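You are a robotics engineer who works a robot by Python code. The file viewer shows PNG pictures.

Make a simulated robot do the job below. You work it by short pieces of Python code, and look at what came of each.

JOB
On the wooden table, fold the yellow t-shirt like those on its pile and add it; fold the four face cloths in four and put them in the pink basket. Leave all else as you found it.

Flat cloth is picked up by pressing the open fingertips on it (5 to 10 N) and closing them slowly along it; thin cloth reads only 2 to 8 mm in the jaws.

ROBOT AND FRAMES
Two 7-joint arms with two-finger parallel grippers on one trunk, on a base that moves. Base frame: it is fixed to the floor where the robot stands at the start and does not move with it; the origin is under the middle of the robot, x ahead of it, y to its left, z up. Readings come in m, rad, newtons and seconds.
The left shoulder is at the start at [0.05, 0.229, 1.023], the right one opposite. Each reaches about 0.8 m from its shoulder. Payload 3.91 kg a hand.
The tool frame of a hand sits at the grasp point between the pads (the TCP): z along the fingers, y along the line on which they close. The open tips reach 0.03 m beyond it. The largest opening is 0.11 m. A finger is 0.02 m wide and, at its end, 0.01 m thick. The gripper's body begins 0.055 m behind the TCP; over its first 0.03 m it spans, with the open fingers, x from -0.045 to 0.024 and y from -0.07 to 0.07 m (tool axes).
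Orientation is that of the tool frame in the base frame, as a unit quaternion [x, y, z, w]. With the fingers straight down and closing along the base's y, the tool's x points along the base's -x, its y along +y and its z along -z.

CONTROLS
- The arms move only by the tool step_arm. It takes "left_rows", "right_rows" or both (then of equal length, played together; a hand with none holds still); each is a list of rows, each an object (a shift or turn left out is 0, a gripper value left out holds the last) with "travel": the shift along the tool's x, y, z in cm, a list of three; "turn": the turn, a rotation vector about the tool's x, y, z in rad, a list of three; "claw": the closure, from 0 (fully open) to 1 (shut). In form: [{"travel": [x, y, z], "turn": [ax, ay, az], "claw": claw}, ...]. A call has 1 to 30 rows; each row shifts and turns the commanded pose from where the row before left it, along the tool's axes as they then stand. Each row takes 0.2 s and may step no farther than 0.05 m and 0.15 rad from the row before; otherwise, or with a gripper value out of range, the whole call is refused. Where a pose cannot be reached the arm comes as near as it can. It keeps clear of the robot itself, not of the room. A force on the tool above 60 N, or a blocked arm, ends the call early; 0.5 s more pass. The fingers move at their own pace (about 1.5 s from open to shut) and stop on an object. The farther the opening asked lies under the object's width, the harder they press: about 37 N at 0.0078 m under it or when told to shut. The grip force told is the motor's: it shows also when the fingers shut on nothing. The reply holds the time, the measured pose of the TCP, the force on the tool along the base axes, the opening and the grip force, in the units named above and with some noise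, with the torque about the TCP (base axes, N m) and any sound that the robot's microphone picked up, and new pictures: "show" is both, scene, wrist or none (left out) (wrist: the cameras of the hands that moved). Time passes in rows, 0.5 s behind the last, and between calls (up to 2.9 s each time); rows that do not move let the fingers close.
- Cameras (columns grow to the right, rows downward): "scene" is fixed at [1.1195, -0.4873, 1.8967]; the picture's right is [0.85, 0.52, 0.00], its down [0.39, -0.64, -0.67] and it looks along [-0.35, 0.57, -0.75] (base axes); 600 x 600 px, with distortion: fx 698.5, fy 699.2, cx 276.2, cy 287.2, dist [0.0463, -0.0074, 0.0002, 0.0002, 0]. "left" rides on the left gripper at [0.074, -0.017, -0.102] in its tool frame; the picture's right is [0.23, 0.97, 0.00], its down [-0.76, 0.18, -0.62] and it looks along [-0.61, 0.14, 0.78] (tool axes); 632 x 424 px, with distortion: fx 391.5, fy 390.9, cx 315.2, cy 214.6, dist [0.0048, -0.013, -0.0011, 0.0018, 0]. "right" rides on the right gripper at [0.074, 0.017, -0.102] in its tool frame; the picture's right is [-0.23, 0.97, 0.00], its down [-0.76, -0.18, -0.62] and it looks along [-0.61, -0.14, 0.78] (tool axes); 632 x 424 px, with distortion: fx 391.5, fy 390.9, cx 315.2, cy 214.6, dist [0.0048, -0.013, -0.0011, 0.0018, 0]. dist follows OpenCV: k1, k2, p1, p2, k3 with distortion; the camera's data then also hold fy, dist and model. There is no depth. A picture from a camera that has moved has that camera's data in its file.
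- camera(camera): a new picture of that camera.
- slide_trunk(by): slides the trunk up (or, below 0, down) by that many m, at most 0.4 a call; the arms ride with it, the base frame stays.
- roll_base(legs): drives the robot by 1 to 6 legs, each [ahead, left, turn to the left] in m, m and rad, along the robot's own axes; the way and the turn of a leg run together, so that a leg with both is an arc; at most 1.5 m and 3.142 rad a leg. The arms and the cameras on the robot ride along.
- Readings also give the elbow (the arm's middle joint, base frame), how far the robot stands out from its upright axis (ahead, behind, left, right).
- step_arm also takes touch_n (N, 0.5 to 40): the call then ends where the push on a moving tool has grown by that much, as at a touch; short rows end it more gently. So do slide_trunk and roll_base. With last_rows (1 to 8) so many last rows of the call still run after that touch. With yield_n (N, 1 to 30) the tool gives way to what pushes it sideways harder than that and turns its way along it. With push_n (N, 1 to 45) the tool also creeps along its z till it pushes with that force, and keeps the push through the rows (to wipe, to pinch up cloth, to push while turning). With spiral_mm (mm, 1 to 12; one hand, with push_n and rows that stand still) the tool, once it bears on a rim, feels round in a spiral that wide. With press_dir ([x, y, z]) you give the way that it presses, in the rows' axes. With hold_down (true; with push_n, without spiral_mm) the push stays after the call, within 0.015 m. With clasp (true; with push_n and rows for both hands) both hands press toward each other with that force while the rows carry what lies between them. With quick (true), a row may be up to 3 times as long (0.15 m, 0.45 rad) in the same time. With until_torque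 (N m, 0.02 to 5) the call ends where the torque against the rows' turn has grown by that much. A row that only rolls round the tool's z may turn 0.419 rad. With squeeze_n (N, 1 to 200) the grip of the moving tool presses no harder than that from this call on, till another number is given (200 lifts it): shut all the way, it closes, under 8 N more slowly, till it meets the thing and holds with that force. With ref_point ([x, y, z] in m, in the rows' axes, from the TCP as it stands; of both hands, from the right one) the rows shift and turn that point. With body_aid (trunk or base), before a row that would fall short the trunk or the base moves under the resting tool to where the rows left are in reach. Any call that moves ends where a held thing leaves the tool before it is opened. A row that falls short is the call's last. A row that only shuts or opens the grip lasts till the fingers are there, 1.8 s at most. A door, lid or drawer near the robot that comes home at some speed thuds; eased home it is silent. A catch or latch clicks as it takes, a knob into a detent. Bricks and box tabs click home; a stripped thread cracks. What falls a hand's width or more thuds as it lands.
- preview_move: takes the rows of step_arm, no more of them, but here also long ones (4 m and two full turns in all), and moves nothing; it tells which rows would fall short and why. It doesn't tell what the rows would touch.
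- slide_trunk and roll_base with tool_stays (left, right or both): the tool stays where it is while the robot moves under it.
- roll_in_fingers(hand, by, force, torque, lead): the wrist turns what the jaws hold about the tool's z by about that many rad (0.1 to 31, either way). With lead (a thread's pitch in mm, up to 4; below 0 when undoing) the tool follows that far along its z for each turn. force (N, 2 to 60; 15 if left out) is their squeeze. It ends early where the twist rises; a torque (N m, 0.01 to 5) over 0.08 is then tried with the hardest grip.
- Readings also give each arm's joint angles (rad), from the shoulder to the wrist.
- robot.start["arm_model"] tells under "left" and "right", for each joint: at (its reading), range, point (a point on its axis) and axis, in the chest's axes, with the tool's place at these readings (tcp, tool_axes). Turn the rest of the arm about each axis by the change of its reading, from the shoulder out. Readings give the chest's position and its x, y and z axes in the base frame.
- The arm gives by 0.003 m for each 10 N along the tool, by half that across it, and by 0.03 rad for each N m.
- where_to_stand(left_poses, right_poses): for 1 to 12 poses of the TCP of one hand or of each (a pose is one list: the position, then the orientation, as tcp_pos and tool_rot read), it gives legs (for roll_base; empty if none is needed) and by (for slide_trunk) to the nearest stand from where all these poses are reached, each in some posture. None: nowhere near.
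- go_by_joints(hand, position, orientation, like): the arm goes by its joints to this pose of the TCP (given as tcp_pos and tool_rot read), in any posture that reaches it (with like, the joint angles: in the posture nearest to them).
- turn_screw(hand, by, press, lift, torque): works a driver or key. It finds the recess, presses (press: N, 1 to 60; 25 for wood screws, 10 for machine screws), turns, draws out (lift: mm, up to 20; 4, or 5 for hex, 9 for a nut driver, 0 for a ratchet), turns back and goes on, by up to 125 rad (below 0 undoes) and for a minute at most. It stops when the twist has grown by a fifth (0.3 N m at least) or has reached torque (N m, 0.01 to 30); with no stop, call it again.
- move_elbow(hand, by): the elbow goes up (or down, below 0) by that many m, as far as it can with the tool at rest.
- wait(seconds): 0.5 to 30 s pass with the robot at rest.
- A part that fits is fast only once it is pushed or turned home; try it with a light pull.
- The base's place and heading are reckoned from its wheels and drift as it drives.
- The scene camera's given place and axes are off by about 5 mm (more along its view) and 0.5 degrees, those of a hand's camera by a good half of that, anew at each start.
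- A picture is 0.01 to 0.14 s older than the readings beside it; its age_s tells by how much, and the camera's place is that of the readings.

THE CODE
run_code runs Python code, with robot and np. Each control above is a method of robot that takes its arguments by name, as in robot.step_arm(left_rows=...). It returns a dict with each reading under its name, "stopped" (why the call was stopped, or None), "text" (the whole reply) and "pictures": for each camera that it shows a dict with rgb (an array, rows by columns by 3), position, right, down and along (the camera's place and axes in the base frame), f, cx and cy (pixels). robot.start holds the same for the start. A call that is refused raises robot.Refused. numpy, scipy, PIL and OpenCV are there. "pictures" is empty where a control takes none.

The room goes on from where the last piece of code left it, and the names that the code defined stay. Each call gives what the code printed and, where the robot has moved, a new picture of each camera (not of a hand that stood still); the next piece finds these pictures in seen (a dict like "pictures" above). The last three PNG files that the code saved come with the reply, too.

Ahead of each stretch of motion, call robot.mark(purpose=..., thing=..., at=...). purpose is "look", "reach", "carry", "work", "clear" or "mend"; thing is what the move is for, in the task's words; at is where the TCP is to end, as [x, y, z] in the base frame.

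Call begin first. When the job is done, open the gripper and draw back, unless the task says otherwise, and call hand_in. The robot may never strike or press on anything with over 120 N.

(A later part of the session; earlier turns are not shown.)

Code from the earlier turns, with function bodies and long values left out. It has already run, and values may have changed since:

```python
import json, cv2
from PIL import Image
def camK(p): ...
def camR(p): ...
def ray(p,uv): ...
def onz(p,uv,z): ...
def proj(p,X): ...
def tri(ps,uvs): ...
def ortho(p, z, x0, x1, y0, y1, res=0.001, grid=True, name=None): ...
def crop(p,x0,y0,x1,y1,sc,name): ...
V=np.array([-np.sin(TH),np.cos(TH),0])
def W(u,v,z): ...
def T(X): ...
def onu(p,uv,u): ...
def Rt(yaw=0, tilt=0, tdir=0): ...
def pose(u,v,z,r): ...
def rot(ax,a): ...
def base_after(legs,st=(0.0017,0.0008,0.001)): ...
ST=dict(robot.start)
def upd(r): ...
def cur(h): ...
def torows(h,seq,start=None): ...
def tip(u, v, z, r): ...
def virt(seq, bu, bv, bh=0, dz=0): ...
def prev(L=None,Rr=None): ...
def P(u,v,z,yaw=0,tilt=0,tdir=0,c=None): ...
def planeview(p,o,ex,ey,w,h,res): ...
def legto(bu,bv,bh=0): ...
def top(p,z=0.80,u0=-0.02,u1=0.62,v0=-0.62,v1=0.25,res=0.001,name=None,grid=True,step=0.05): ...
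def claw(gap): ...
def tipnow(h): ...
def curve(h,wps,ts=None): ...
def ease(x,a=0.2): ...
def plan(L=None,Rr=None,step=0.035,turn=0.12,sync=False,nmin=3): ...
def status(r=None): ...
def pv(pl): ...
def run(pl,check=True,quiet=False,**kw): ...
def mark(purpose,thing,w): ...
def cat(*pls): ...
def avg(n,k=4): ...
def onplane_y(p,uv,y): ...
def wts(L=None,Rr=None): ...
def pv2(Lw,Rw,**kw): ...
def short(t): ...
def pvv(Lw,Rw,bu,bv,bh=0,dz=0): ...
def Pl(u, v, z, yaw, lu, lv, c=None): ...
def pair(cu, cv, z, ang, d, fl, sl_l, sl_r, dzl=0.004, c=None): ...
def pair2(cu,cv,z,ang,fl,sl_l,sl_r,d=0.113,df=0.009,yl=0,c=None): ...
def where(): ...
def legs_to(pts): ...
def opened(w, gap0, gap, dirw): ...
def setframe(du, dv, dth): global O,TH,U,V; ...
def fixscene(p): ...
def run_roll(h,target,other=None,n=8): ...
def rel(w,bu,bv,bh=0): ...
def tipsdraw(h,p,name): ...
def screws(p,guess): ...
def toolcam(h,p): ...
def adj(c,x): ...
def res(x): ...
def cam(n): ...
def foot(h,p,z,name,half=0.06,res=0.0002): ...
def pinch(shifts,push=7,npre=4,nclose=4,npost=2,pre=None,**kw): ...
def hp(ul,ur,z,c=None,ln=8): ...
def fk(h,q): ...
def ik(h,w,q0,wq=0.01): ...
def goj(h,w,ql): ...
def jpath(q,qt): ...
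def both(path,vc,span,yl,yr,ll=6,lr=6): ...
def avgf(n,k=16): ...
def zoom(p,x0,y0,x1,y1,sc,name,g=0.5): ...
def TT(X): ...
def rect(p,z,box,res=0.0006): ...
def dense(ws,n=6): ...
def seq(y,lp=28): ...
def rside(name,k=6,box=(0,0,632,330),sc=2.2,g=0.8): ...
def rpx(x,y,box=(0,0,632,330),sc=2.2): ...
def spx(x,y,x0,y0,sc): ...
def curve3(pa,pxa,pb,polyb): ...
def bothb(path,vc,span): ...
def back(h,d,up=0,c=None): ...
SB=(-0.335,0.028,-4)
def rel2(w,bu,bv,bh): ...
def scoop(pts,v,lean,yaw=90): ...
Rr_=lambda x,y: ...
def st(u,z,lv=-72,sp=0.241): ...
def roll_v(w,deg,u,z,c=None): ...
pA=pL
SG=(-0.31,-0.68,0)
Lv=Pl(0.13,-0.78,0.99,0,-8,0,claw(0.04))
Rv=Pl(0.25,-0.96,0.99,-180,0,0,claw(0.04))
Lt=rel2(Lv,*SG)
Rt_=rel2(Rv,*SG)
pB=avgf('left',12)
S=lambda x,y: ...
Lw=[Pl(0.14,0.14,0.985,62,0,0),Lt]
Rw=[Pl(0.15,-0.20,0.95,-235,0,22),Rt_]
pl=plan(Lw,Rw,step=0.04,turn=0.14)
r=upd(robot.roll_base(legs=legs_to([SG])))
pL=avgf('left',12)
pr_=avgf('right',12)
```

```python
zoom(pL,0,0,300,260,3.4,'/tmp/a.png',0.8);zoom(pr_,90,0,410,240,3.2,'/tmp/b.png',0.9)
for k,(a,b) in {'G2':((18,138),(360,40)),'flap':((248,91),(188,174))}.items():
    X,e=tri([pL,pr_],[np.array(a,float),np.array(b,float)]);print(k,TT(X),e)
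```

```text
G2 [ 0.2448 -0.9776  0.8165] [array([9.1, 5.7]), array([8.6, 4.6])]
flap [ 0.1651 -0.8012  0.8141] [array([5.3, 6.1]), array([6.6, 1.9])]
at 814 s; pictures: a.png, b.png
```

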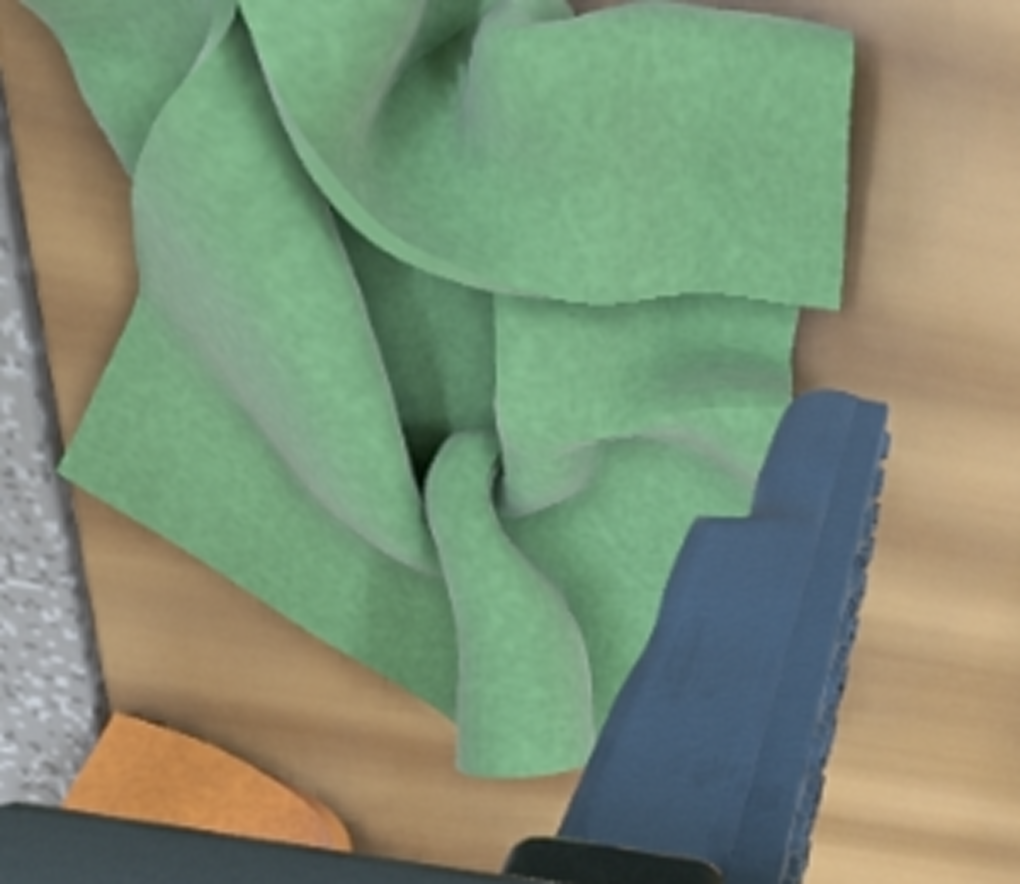

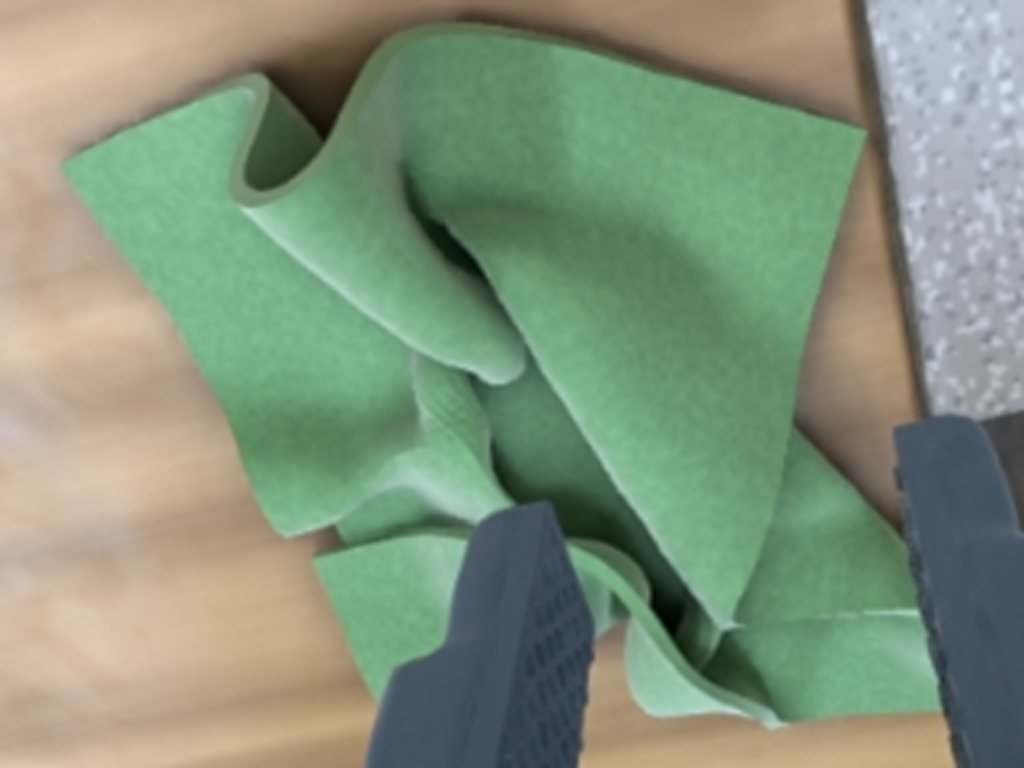

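```python
def edgeR(u,v,z,g,lean,which='up',yaw=-180):
    c,s=np.cos(np.radians(lean)),np.sin(np.radians(lean));h=(max(g,0.004)+0.002)/2*(1 if which=='low' else -1)
    return Pl(u,v+h*c,z+h*s,yaw,0,lean,claw(g) if g>0 else 1.0)
for lean in(45,52,60):
    Rw=[Pl(0.16,-0.99,0.95,-180,0,25,claw(0.07)),edgeR(0.075,-0.96,0.87,0.09,lean),edgeR(0.072,-0.945,0.805,0.09,lean),edgeR(0.072,-0.972,0.805,0.09,lean),edgeR(0.072,-0.985,0.81,0.0,lean)]
    print(lean,short(prev(None,Rw)))
zoom(pr_,300,130,480,300,5,'/tmp/b.png',0.7)
top(pr_,z=0.80,u0=-0.3,u1=0.36,v0=-1.3,v1=-0.64,res=0.0008,name='/tmp/a.png',step=0.05)
```

```text
45 every row is in reach
52 every row is in reach
60 every row is in reach
at 814 s; pictures: scene, b.png, a.png
```

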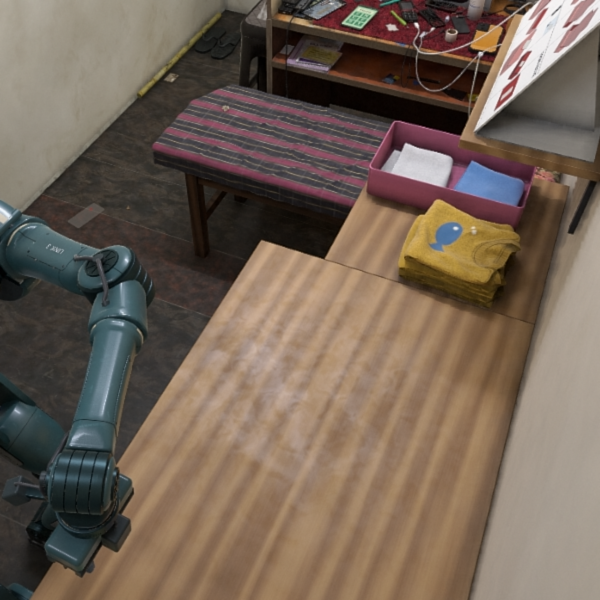

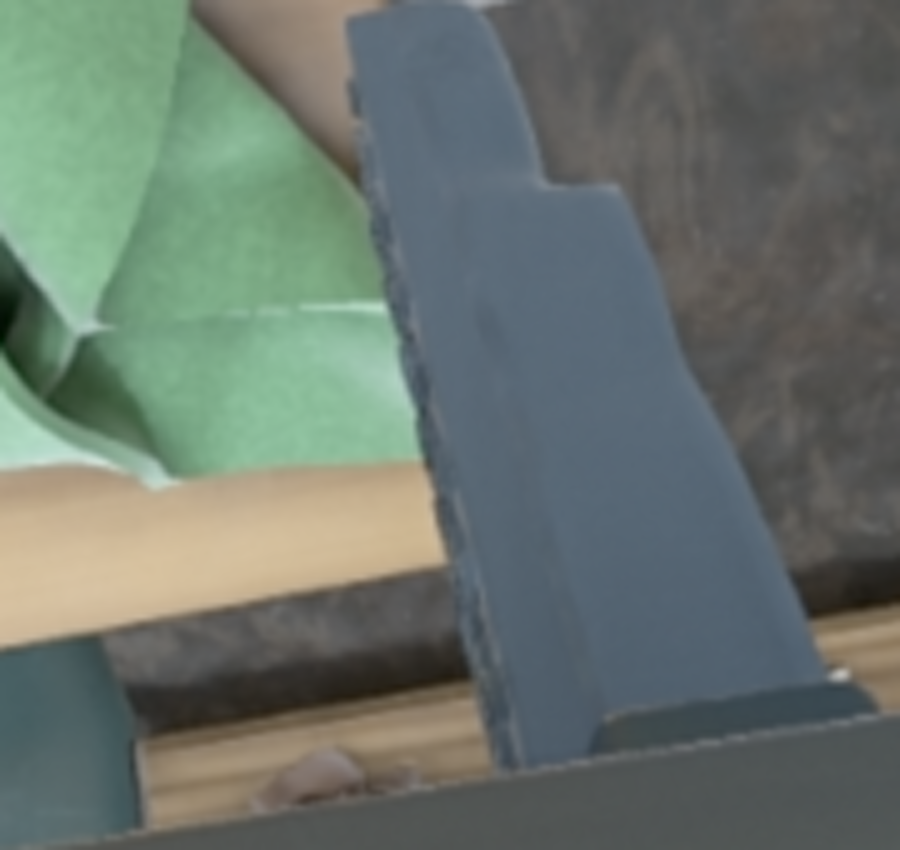

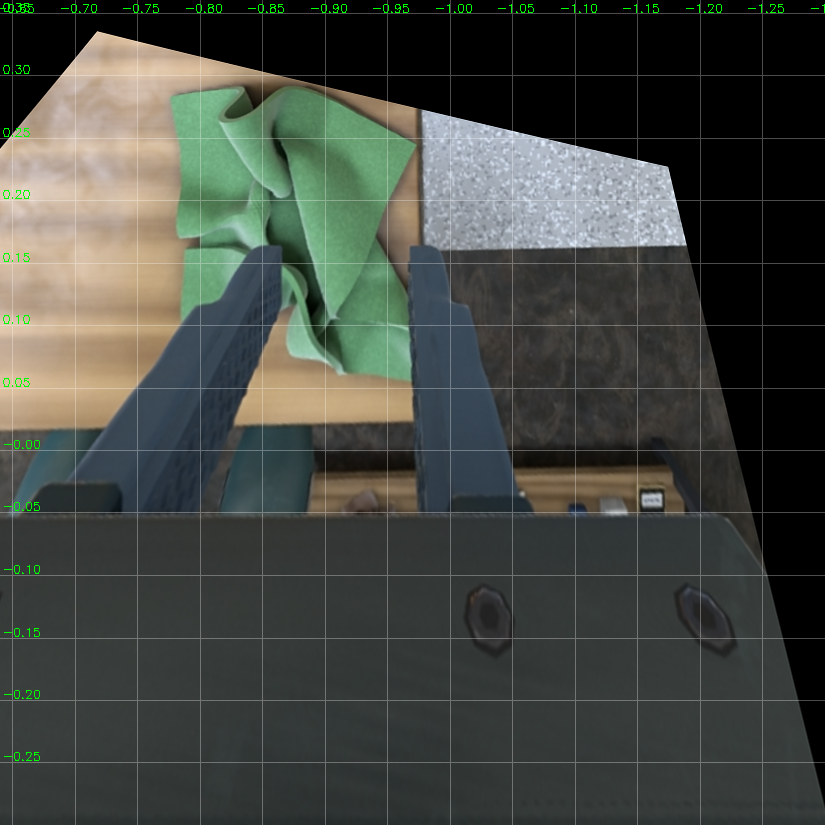

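```python
Rw=[Pl(0.17,-0.975,0.945,-180,0,25,claw(0.07)),edgeR(0.085,-0.965,0.885,0.09,55)]
mark('reach','green face cloth',edgeR(0.072,-0.95,0.805,0.09,55))
pr0=pr_
run(plan(None,Rw,step=0.03))
pr_=avgf('right',12);zoom(pr_,100,0,560,300,2.2,'/tmp/b.png',0.9)
top(pr_,z=0.804,u0=-0.02,u1=0.18,v0=-1.04,v1=-0.84,res=0.0002,name='/tmp/a.png',step=0.02)
```

```text
left tip [ 0.1351 -0.7638  0.9904] F [0.1, -0.4, 0.0] gap 0.0406 grip 0.1 q [1.9, -0.15, -1.64, 1.02, -1.1, 1.69, -1.96] elb [ 0.03 -0.5   1.18]
right tip [ 0.0854 -0.9914  0.8469] F [0.0, -0.6, 1.4] gap 0.0896 grip 0.1 q [1.03, 1.46, -1.33, 1.6, -0.63, 1.28, -0.16] elb [-0.2  -1.2   1.06]
t 816.7 stopped: None
  > right joints allow a turn about the tool's z of: [3.142, -2.793]
  > stops so far: 1
at 817 s; pictures: scene, right, b.png, a.png
```

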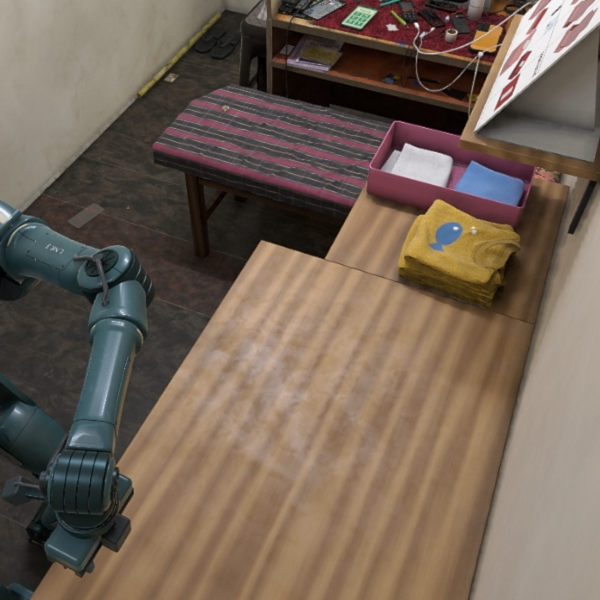

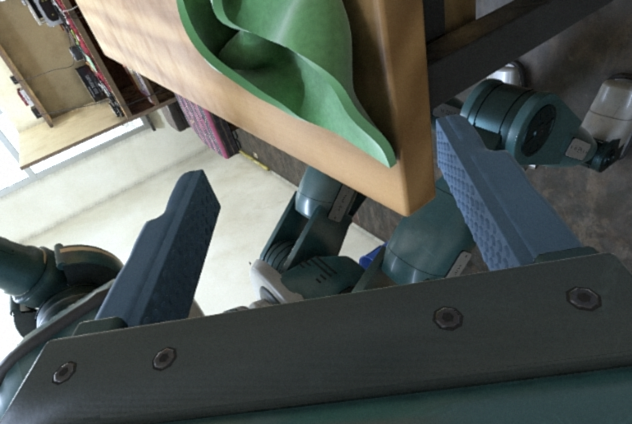

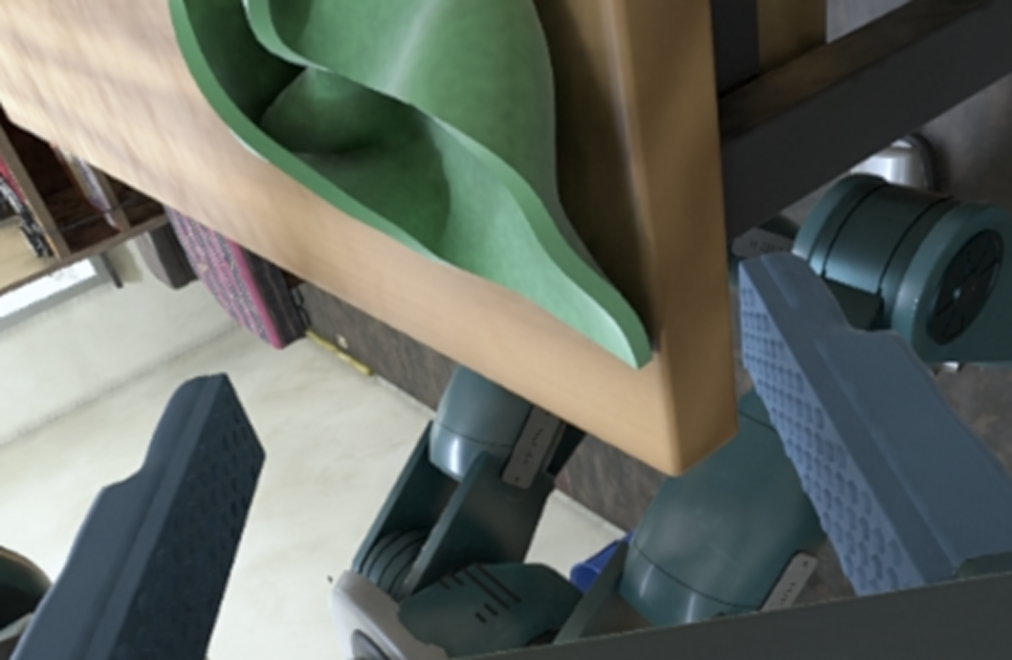

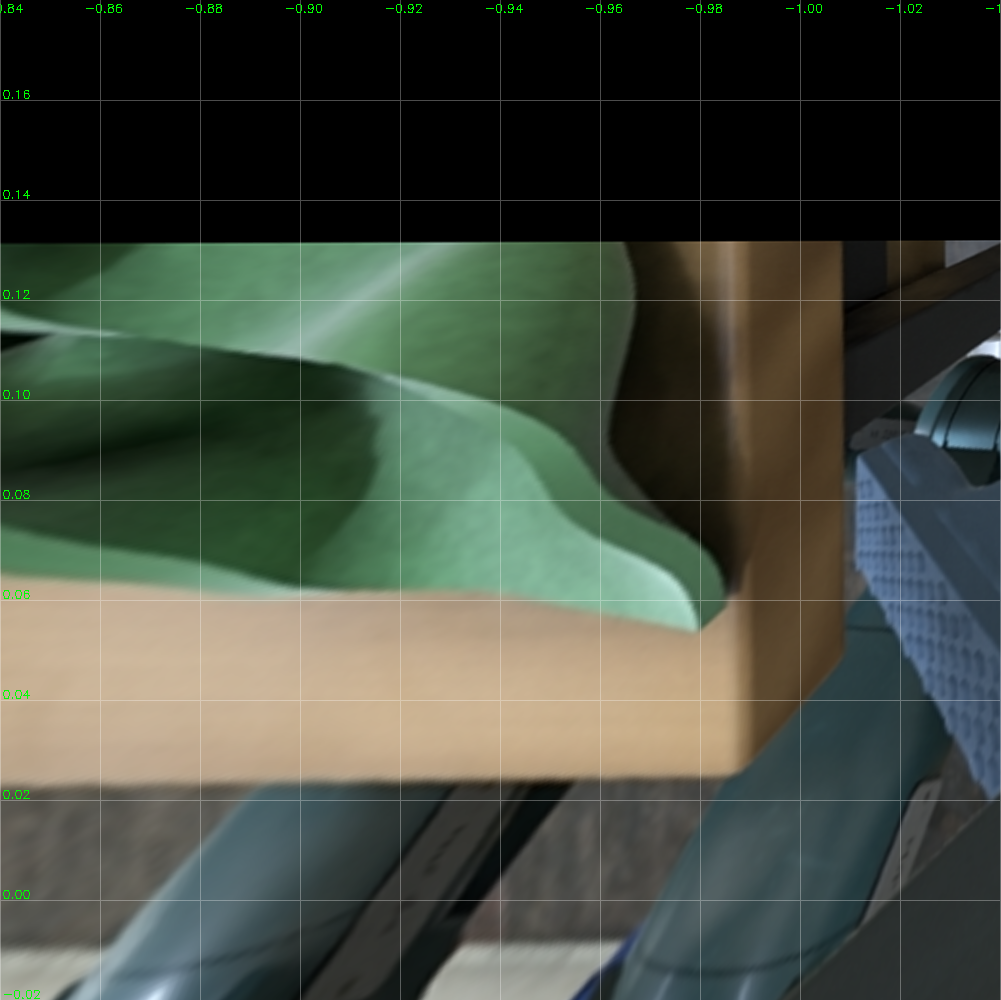

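```python
S=lambda x,y:spx(x,y,100,0,2.2);S0=lambda x,y:spx(x,y,300,130,5)
poly=[S(*a) for a in [(642,362),(632,325),(608,298),(565,255),(535,207),(500,168),(450,130),(400,100),(350,80),(305,65),(270,45),(255,15)]]
_=curve3(pr0,[S0(*a) for a in [(385,307),(330,308),(250,313),(170,320),(100,327),(78,335)]],pr_,poly)
print('front edge')
poly=[S(*a) for a in [(640,368),(560,318),(470,272),(420,247),(340,205),(260,150),(205,85),(178,20)]]
_=curve3(pr0,[S0(*a) for a in [(415,462),(300,466),(200,477),(160,483),(100,455),(30,410)]],pr_,poly)
for z in(0.797,0.80,0.804):print(z,TT(onz(pr_,S(672,470),z)[0]),TT(onz(pr_,S(642,362),z+0.003)[0]),TT(onz(pr0,np.array([357.,5]),z)[0]))
zoom(pr_,200,0,420,200,4.6,'/tmp/b.png',0.7)
```

```text
[ 0.1224 -0.9652  0.8342] 0.0
[ 0.1287 -0.9555  0.8398] 0.0
[ 0.1356 -0.9417  0.8462] 0.0
[ 0.1341 -0.9274  0.8416] 0.0
[ 0.1319 -0.9141  0.8365] 0.0
[ 0.1139 -0.906   0.8125] 0.0
front edge
[ 0.0618 -0.967   0.808 ] 0.0
[ 0.0743 -0.9435  0.8173] 0.0
[ 0.0782 -0.9233  0.8197] 0.0
[ 0.0777 -0.9148  0.8187] 0.0
[ 0.1071 -0.9084  0.8424] 0.0
[ 0.1259 -0.8997  0.8493] 0.0
0.797 [ 0.0184 -0.9791  0.797 ] [ 0.0526 -0.9769  0.8   ] [ 0.2691 -0.9746  0.797 ]
0.8 [ 0.0222 -0.9825  0.8   ] [ 0.0556 -0.9804  0.803 ] [ 0.2698 -0.9744  0.8   ]
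0.804 [ 0.0272 -0.9871  0.804 ] [ 0.0596 -0.9852  0.807 ] [ 0.2706 -0.9742  0.804 ]
at 817 s; pictures: b.png
```

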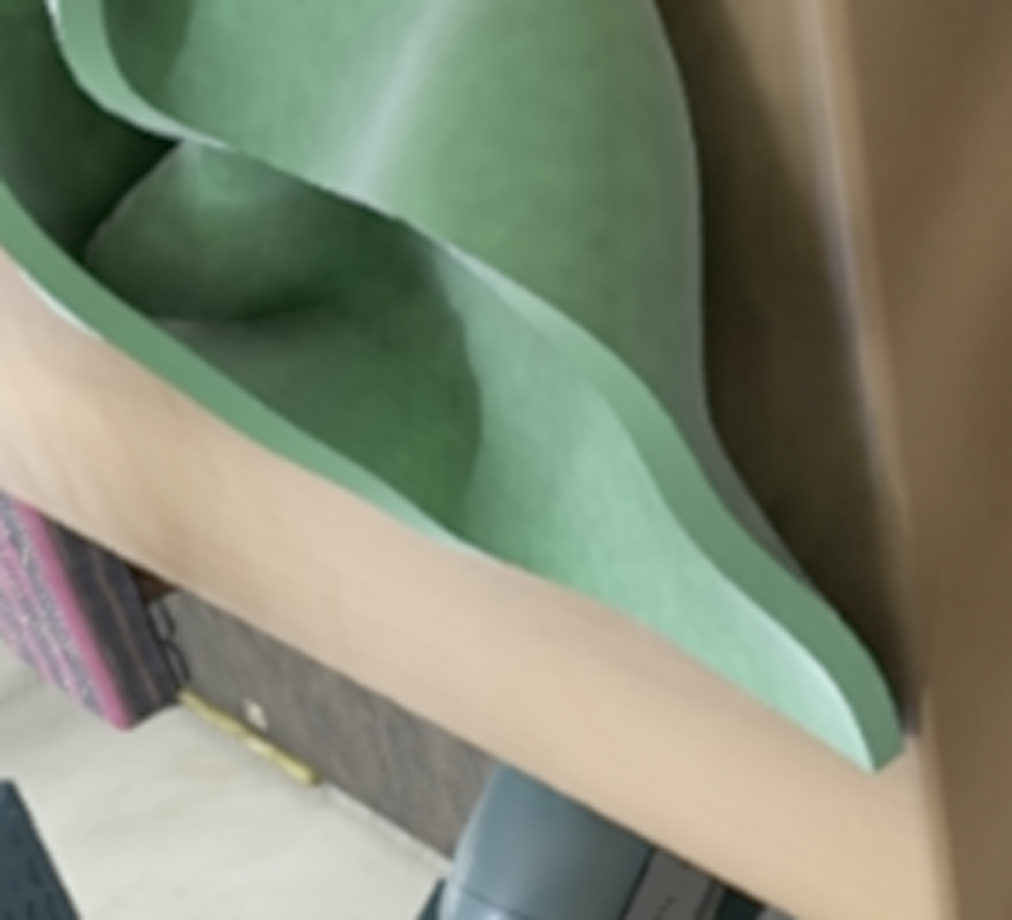

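```python
Rw=[edgeR(0.074,-0.958,0.84,0.078,55),edgeR(0.071,-0.953,0.818,0.075,55)]
mark('reach','green face cloth',edgeR(0.071,-0.952,0.804,0.075,55))
run(plan(None,Rw,step=0.02),quiet=True)
w=edgeR(0.071,-0.952,0.798,0.075,55);p,r=cur('right')
run({'right':[(p+(w[0]-p)*k/6,w[1],w[2]) for k in range(1,7)]},touch_n=3)
pr_=avgf('right',12);zoom(pr_,100,0,560,300,2.2,'/tmp/b.png',0.9)
```

```text
left tip [ 0.1349 -0.7636  0.9904] F [-0.1, -0.4, 0.3] gap 0.0406 grip 0.1 q [1.9, -0.15, -1.64, 1.02, -1.1, 1.69, -1.96] elb [ 0.03 -0.5   1.18]
right tip [ 0.0715 -0.9745  0.7705] F [-0.2, -0.9, 3.5] gap 0.0749 grip 0.7 q [0.88, 1.4, -1.39, 1.58, -0.61, 1.12, -0.32] elb [-0.19 -1.19  1.04]
t 820.0 stopped: stopped in row 6 (right hand): the force on the tool changed by as much as was asked; the commanded pose now lies on the row's line, as far along as the tool got
  > right joints allow a turn about the tool's z of: [3.316, -2.793]
  > stops so far: 1
  > stopped in row 6 (right hand): the force on the tool changed by as much as was asked; the commanded pose now lies on the row's line, as far along as the tool got
at 820 s; pictures: scene, right, b.png
```

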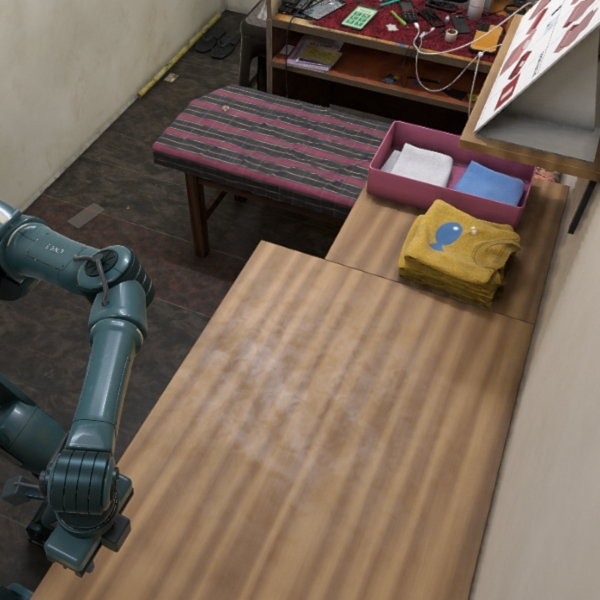

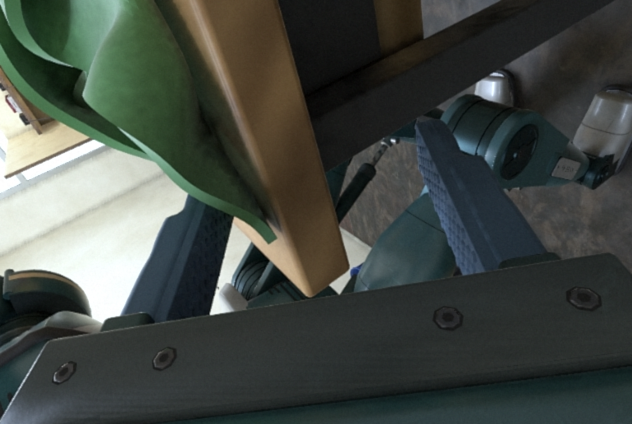

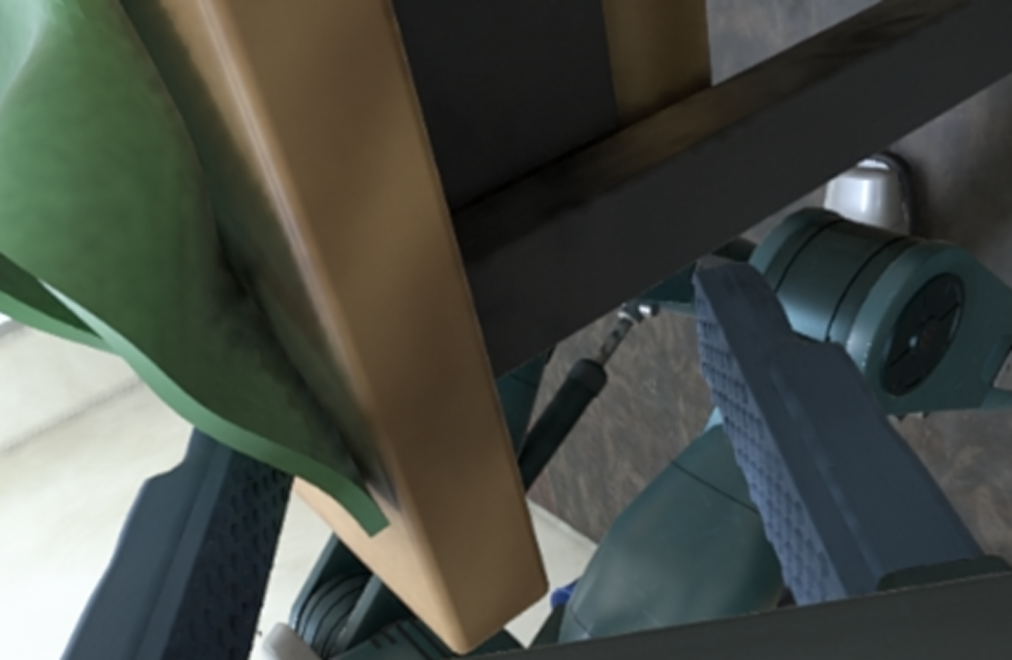

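```python
p,r=cur('right');d=r.inv().apply(-V*0.024)*100
mark('reach','green face cloth',(p-V*0.024,r))
rows=[{'travel':(d*f).tolist()} for f in(0.1,0.2,0.25,0.25,0.2)]
rr=upd(robot.step_arm(right_rows=rows,push_n=4.5,press_dir=r.inv().apply([0,0,-1.]).tolist()));status(rr)
pr_=avgf('right',12);zoom(pr_,100,0,560,300,2.2,'/tmp/b.png',0.9)
```

```text
left tip [ 0.1349 -0.7636  0.9905] F [0.0, -0.2, 0.2] gap 0.0406 grip 0.0 q [1.9, -0.15, -1.64, 1.02, -1.1, 1.69, -1.96] elb [ 0.03 -0.5   1.18]
right tip [ 0.0707 -0.998   0.7704] F [-0.1, 0.3, 4.0] gap 0.075 grip 1.6 q [0.88, 1.41, -1.39, 1.51, -0.59, 1.18, -0.36] elb [-0.19 -1.19  1.04]
t 821.4 stopped: None
  > right joints allow a turn about the tool's z of: [3.316, -2.618]
  > stops so far: 1
at 821 s; pictures: scene, right, b.png
```

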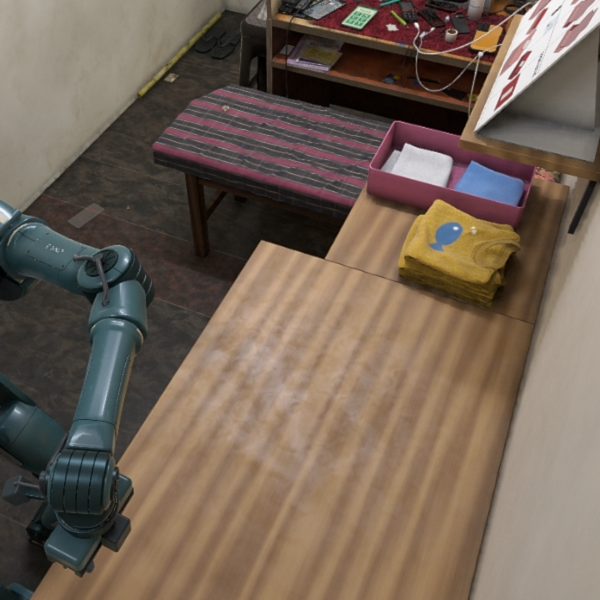

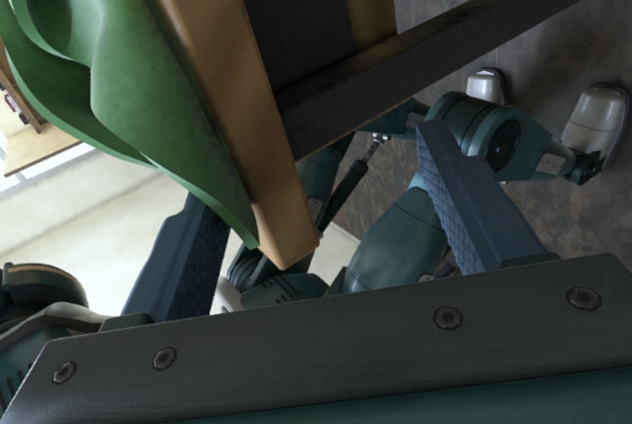

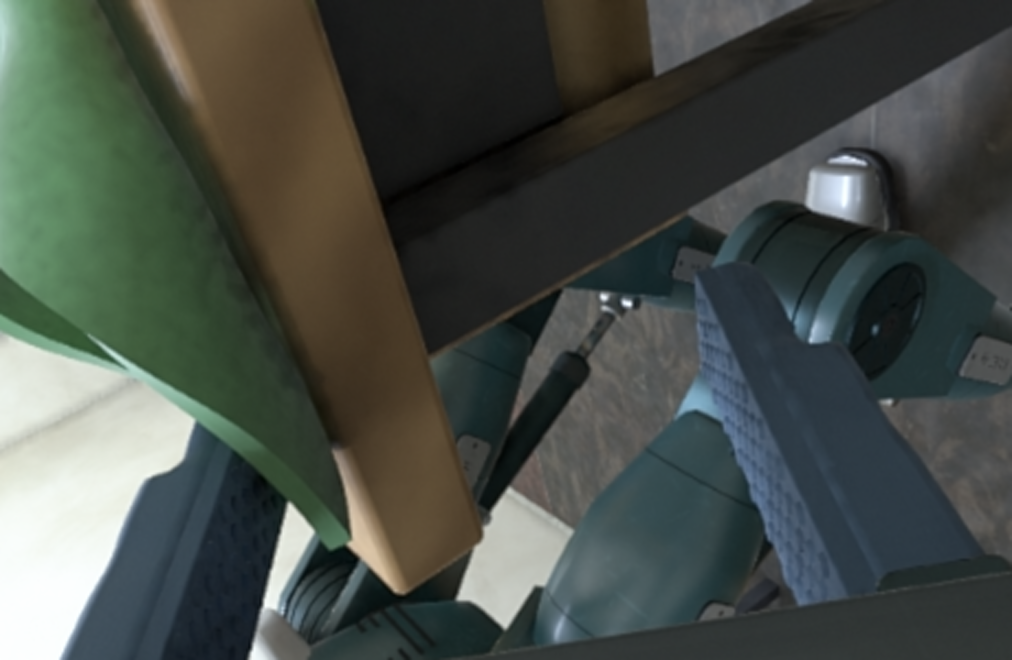

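```python
pts=[(-0.976,0.803,0.063),(-0.976,0.804,0.051),(-0.9765,0.805,0.039),(-0.977,0.807,0.028),(-0.978,0.810,0.018),(-0.978,0.813,0.010),(-0.978,0.815,0),(-0.978,0.815,0),(-0.978,0.815,0),(-0.978,0.815,0)]
sq=[edgeR(0.0705,v,z,g,55) for v,z,g in pts]
mark('reach','green face cloth',sq[-1])
run({'right':sq},squeeze_n=30)
pr_=avgf('right',12);zoom(pr_,180,0,480,300,3,'/tmp/b.png',0.7)
```

```text
left tip [ 0.1351 -0.7638  0.9904] F [0.2, -0.5, -0.1] gap 0.0406 grip 0.0 q [1.9, -0.15, -1.64, 1.02, -1.1, 1.69, -1.96] elb [ 0.03 -0.5   1.18]
right tip [ 0.0706 -0.9794  0.8116] F [-0.1, -0.8, 1.1] gap 0.0029 grip 25.3 q [0.93, 1.46, -1.34, 1.64, -0.64, 1.18, -0.22] elb [-0.2  -1.2   1.06]
t 823.6 stopped: None
  > right joints allow a turn about the tool's z of: [3.142, -2.793]
  > stops so far: 1
at 824 s; pictures: scene, right, b.png
```

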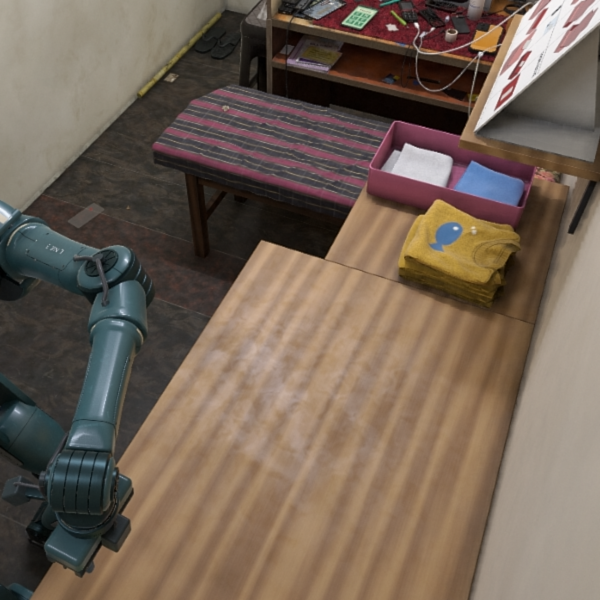

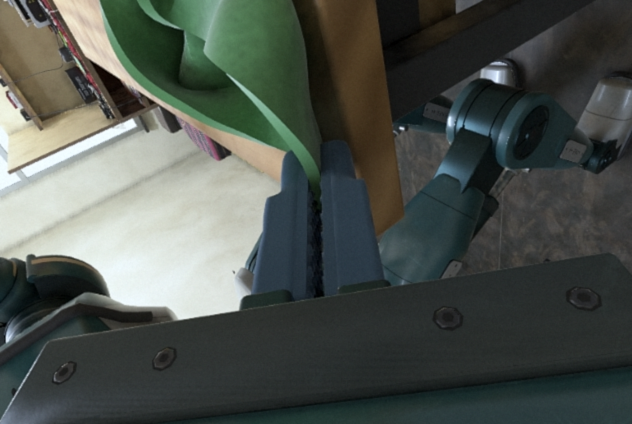

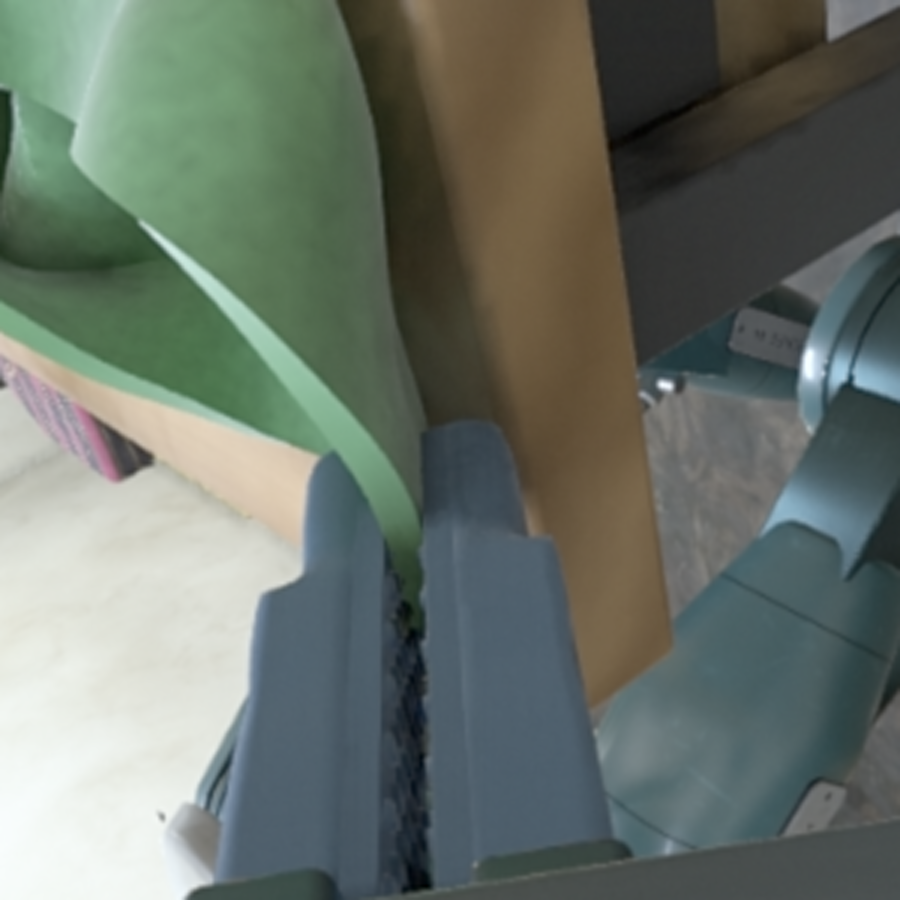

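```python
Rh=Pl(0.12,-0.245,1.225,-90,15,-20);Lh=Pl(0.12,-0.03,0.985,90,0,-62,claw(0.045))
Rw=[Pl(0.078,-0.965,0.88,-175,0,48),Pl(0.115,-0.925,1.0,-150,5,25),Pl(0.15,-0.895,1.12,-118,10,0),rel2(Rh,*SB)]
Lw=[Pl(0.14,-0.72,0.99,35,-4,-22),rel2(Lh,*SB)]
pl=plan(Lw,Rw,step=0.035,turn=0.13);print(len(pl['left']),pv(pl));print(TT(Rw[-1][0]),TT(Lw[-1][0]))
path=[(-0.03,1.07,10),(-0.04,0.99,8),(0.03,0.945,6),(0.15,0.92,6),(0.255,0.915,8),(0.225,0.905,6),(0.16,0.868,6),(0.09,0.835,10)]
La,Ra=both(path,-0.165,0.235,90,-90)
print(short(pvv([Lh,Pl(0.12,-0.19,0.96,90,0,-62)]+La,[Rh,Rh]+Ra,*SB,dz=0.063)))
```

```text
23 every row is in reach
[ 0.1633 -0.8864  1.2522] [ 0.1508 -0.6552  0.9991]
every row is in reach
at 824 s; pictures: scene
```

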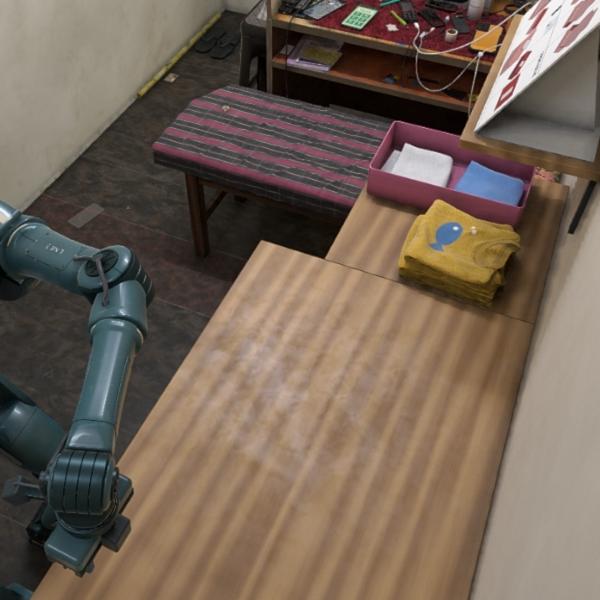

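```python
mark('carry','green face cloth',Rh)
run(pl)
pL=avgf('left',4);zoom(pL,0,0,632,330,1.7,'/tmp/a.png',0.9)
```

```text
left tip [ 0.1529 -0.6821  0.9849] F [-0.3, 0.2, 0.1] gap 0.0435 grip 0.0 q [1.59, 0.75, -1.58, 1.84, -0.91, 0.62, -0.75] elb [-0.02 -0.23  1.09]
right tip [ 0.1705 -0.8987  1.2255] F [0.7, -0.7, 0.3] gap 0.0027 grip 37.4 q [2.47, 0.54, -1.81, 1.36, -1.33, 1.98, -0.96] elb [-0.08 -1.03  1.3 ]
t 828.7 stopped: None
  > left joints allow a turn about the tool's z of: [2.443, -5.061]
  > right joints allow a turn about the tool's z of: [4.189, -1.92]
  > stops so far: 1
at 829 s; pictures: scene, right, left, a.png
```

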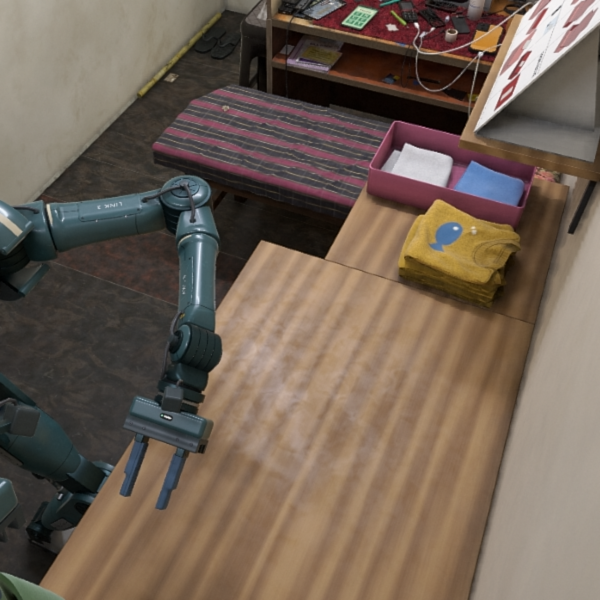

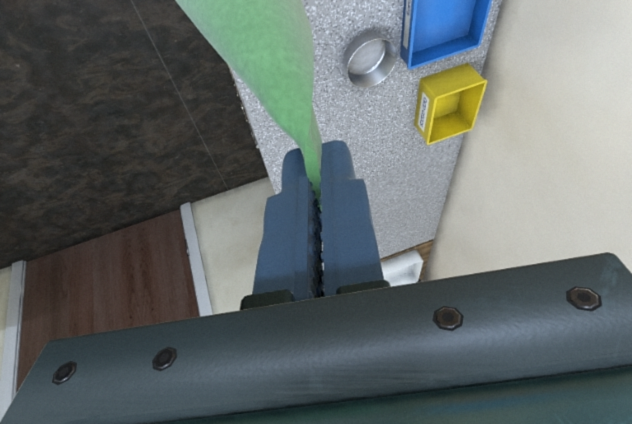

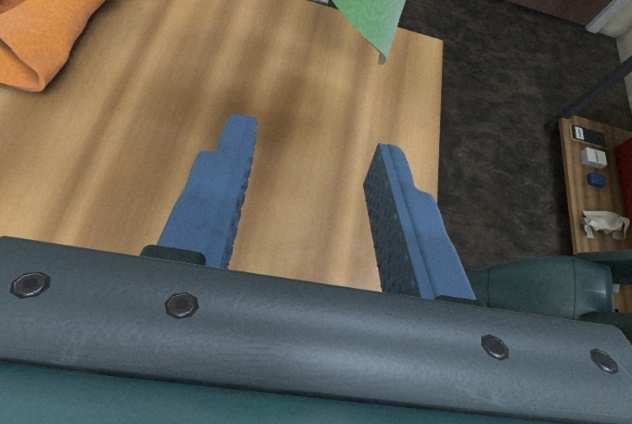

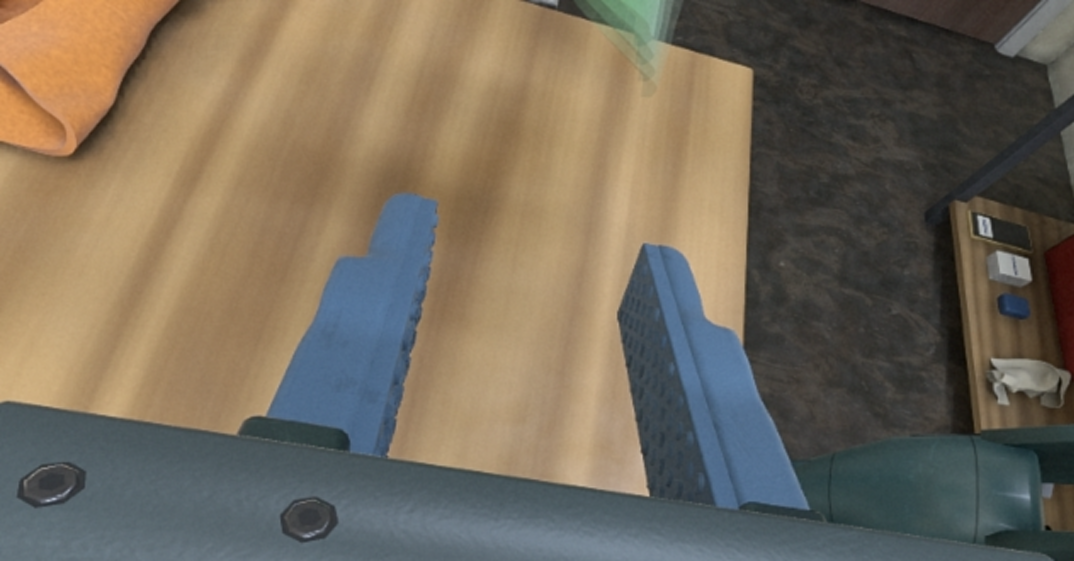

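```python
r=upd(robot.roll_base(legs=legs_to([SB])));status(r);print(where())
```

```text
left tip [ 0.1224 -0.0285  0.985 ] F [-0.2, 0.1, 0.2] gap 0.0435 grip 0.1 q [1.59, 0.75, -1.58, 1.84, -0.91, 0.62, -0.75] elb [-0.02  0.43  1.09]
right tip [ 0.1245 -0.2464  1.2253] F [0.4, -1.2, 0.2] gap 0.0027 grip 36.8 q [2.47, 0.54, -1.81, 1.36, -1.33, 1.98, -0.96] elb [-0.13 -0.36  1.3 ]
t 838.5 stopped: None
  > stops so far: 1
(array([-0.337,  0.022]), -3.6)
at 838 s; pictures: scene, right, left
```

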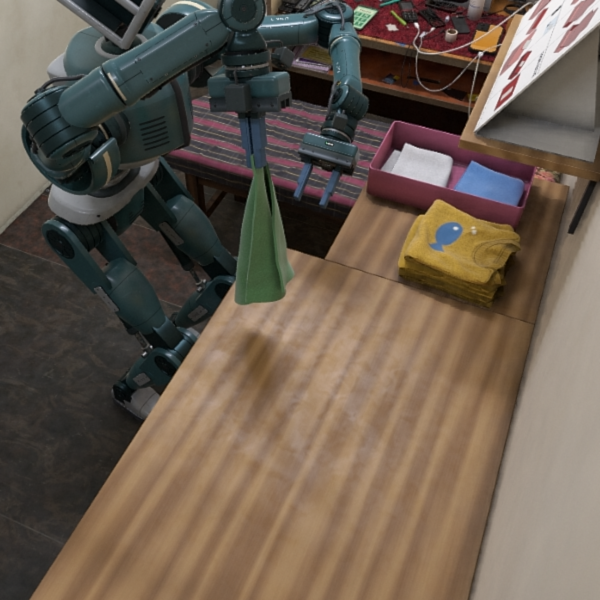

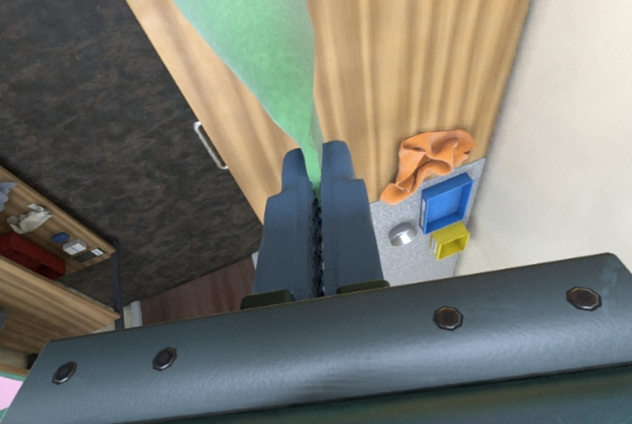

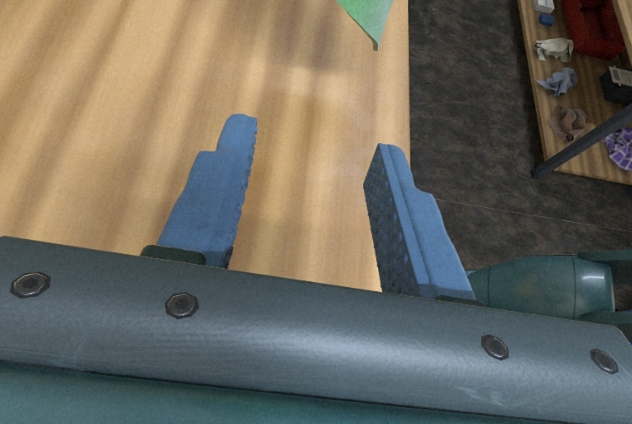

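```python
ps=avgf('scene',8);pL=avgf('left',8);pr_=avgf('right',8)
def overlay(p,box,sc,name,g=0.8):
    zoom(p,*box,sc,name,g);im=np.array(Image.open(name)).copy()
    for h in('left','right'):
        pp,rr=cur(h);gp=ST[h+'_finger_gap']+0.002
        for s in(-1,1):
            pts=[pp+rr.apply([x,s*(gp/2+y),0.03]) for x,y in[(0.01,0),(0.01,0.009),(-0.01,0.009),(-0.01,0)]]
            px=np.array([(proj(p,X)[0]-box[:2]+0.5)*sc-0.5 for X in pts])
            if np.abs(px).max()<5000:cv2.polylines(im,[px.astype(np.int32)],True,(255,0,0),1)
    Image.fromarray(im).save(name)
overlay(ps,(170,100,400,370),4,'/tmp/c.png')
zoom(pL,0,0,632,330,1.7,'/tmp/a.png',0.9)
print('table corner',TT(onz(ps,np.array([261.5,240.]),0.80)[0]))
```

```text
table corner [-1.e-03 -4.e-04  8.e-01]
at 840 s; pictures: c.png, a.png
```

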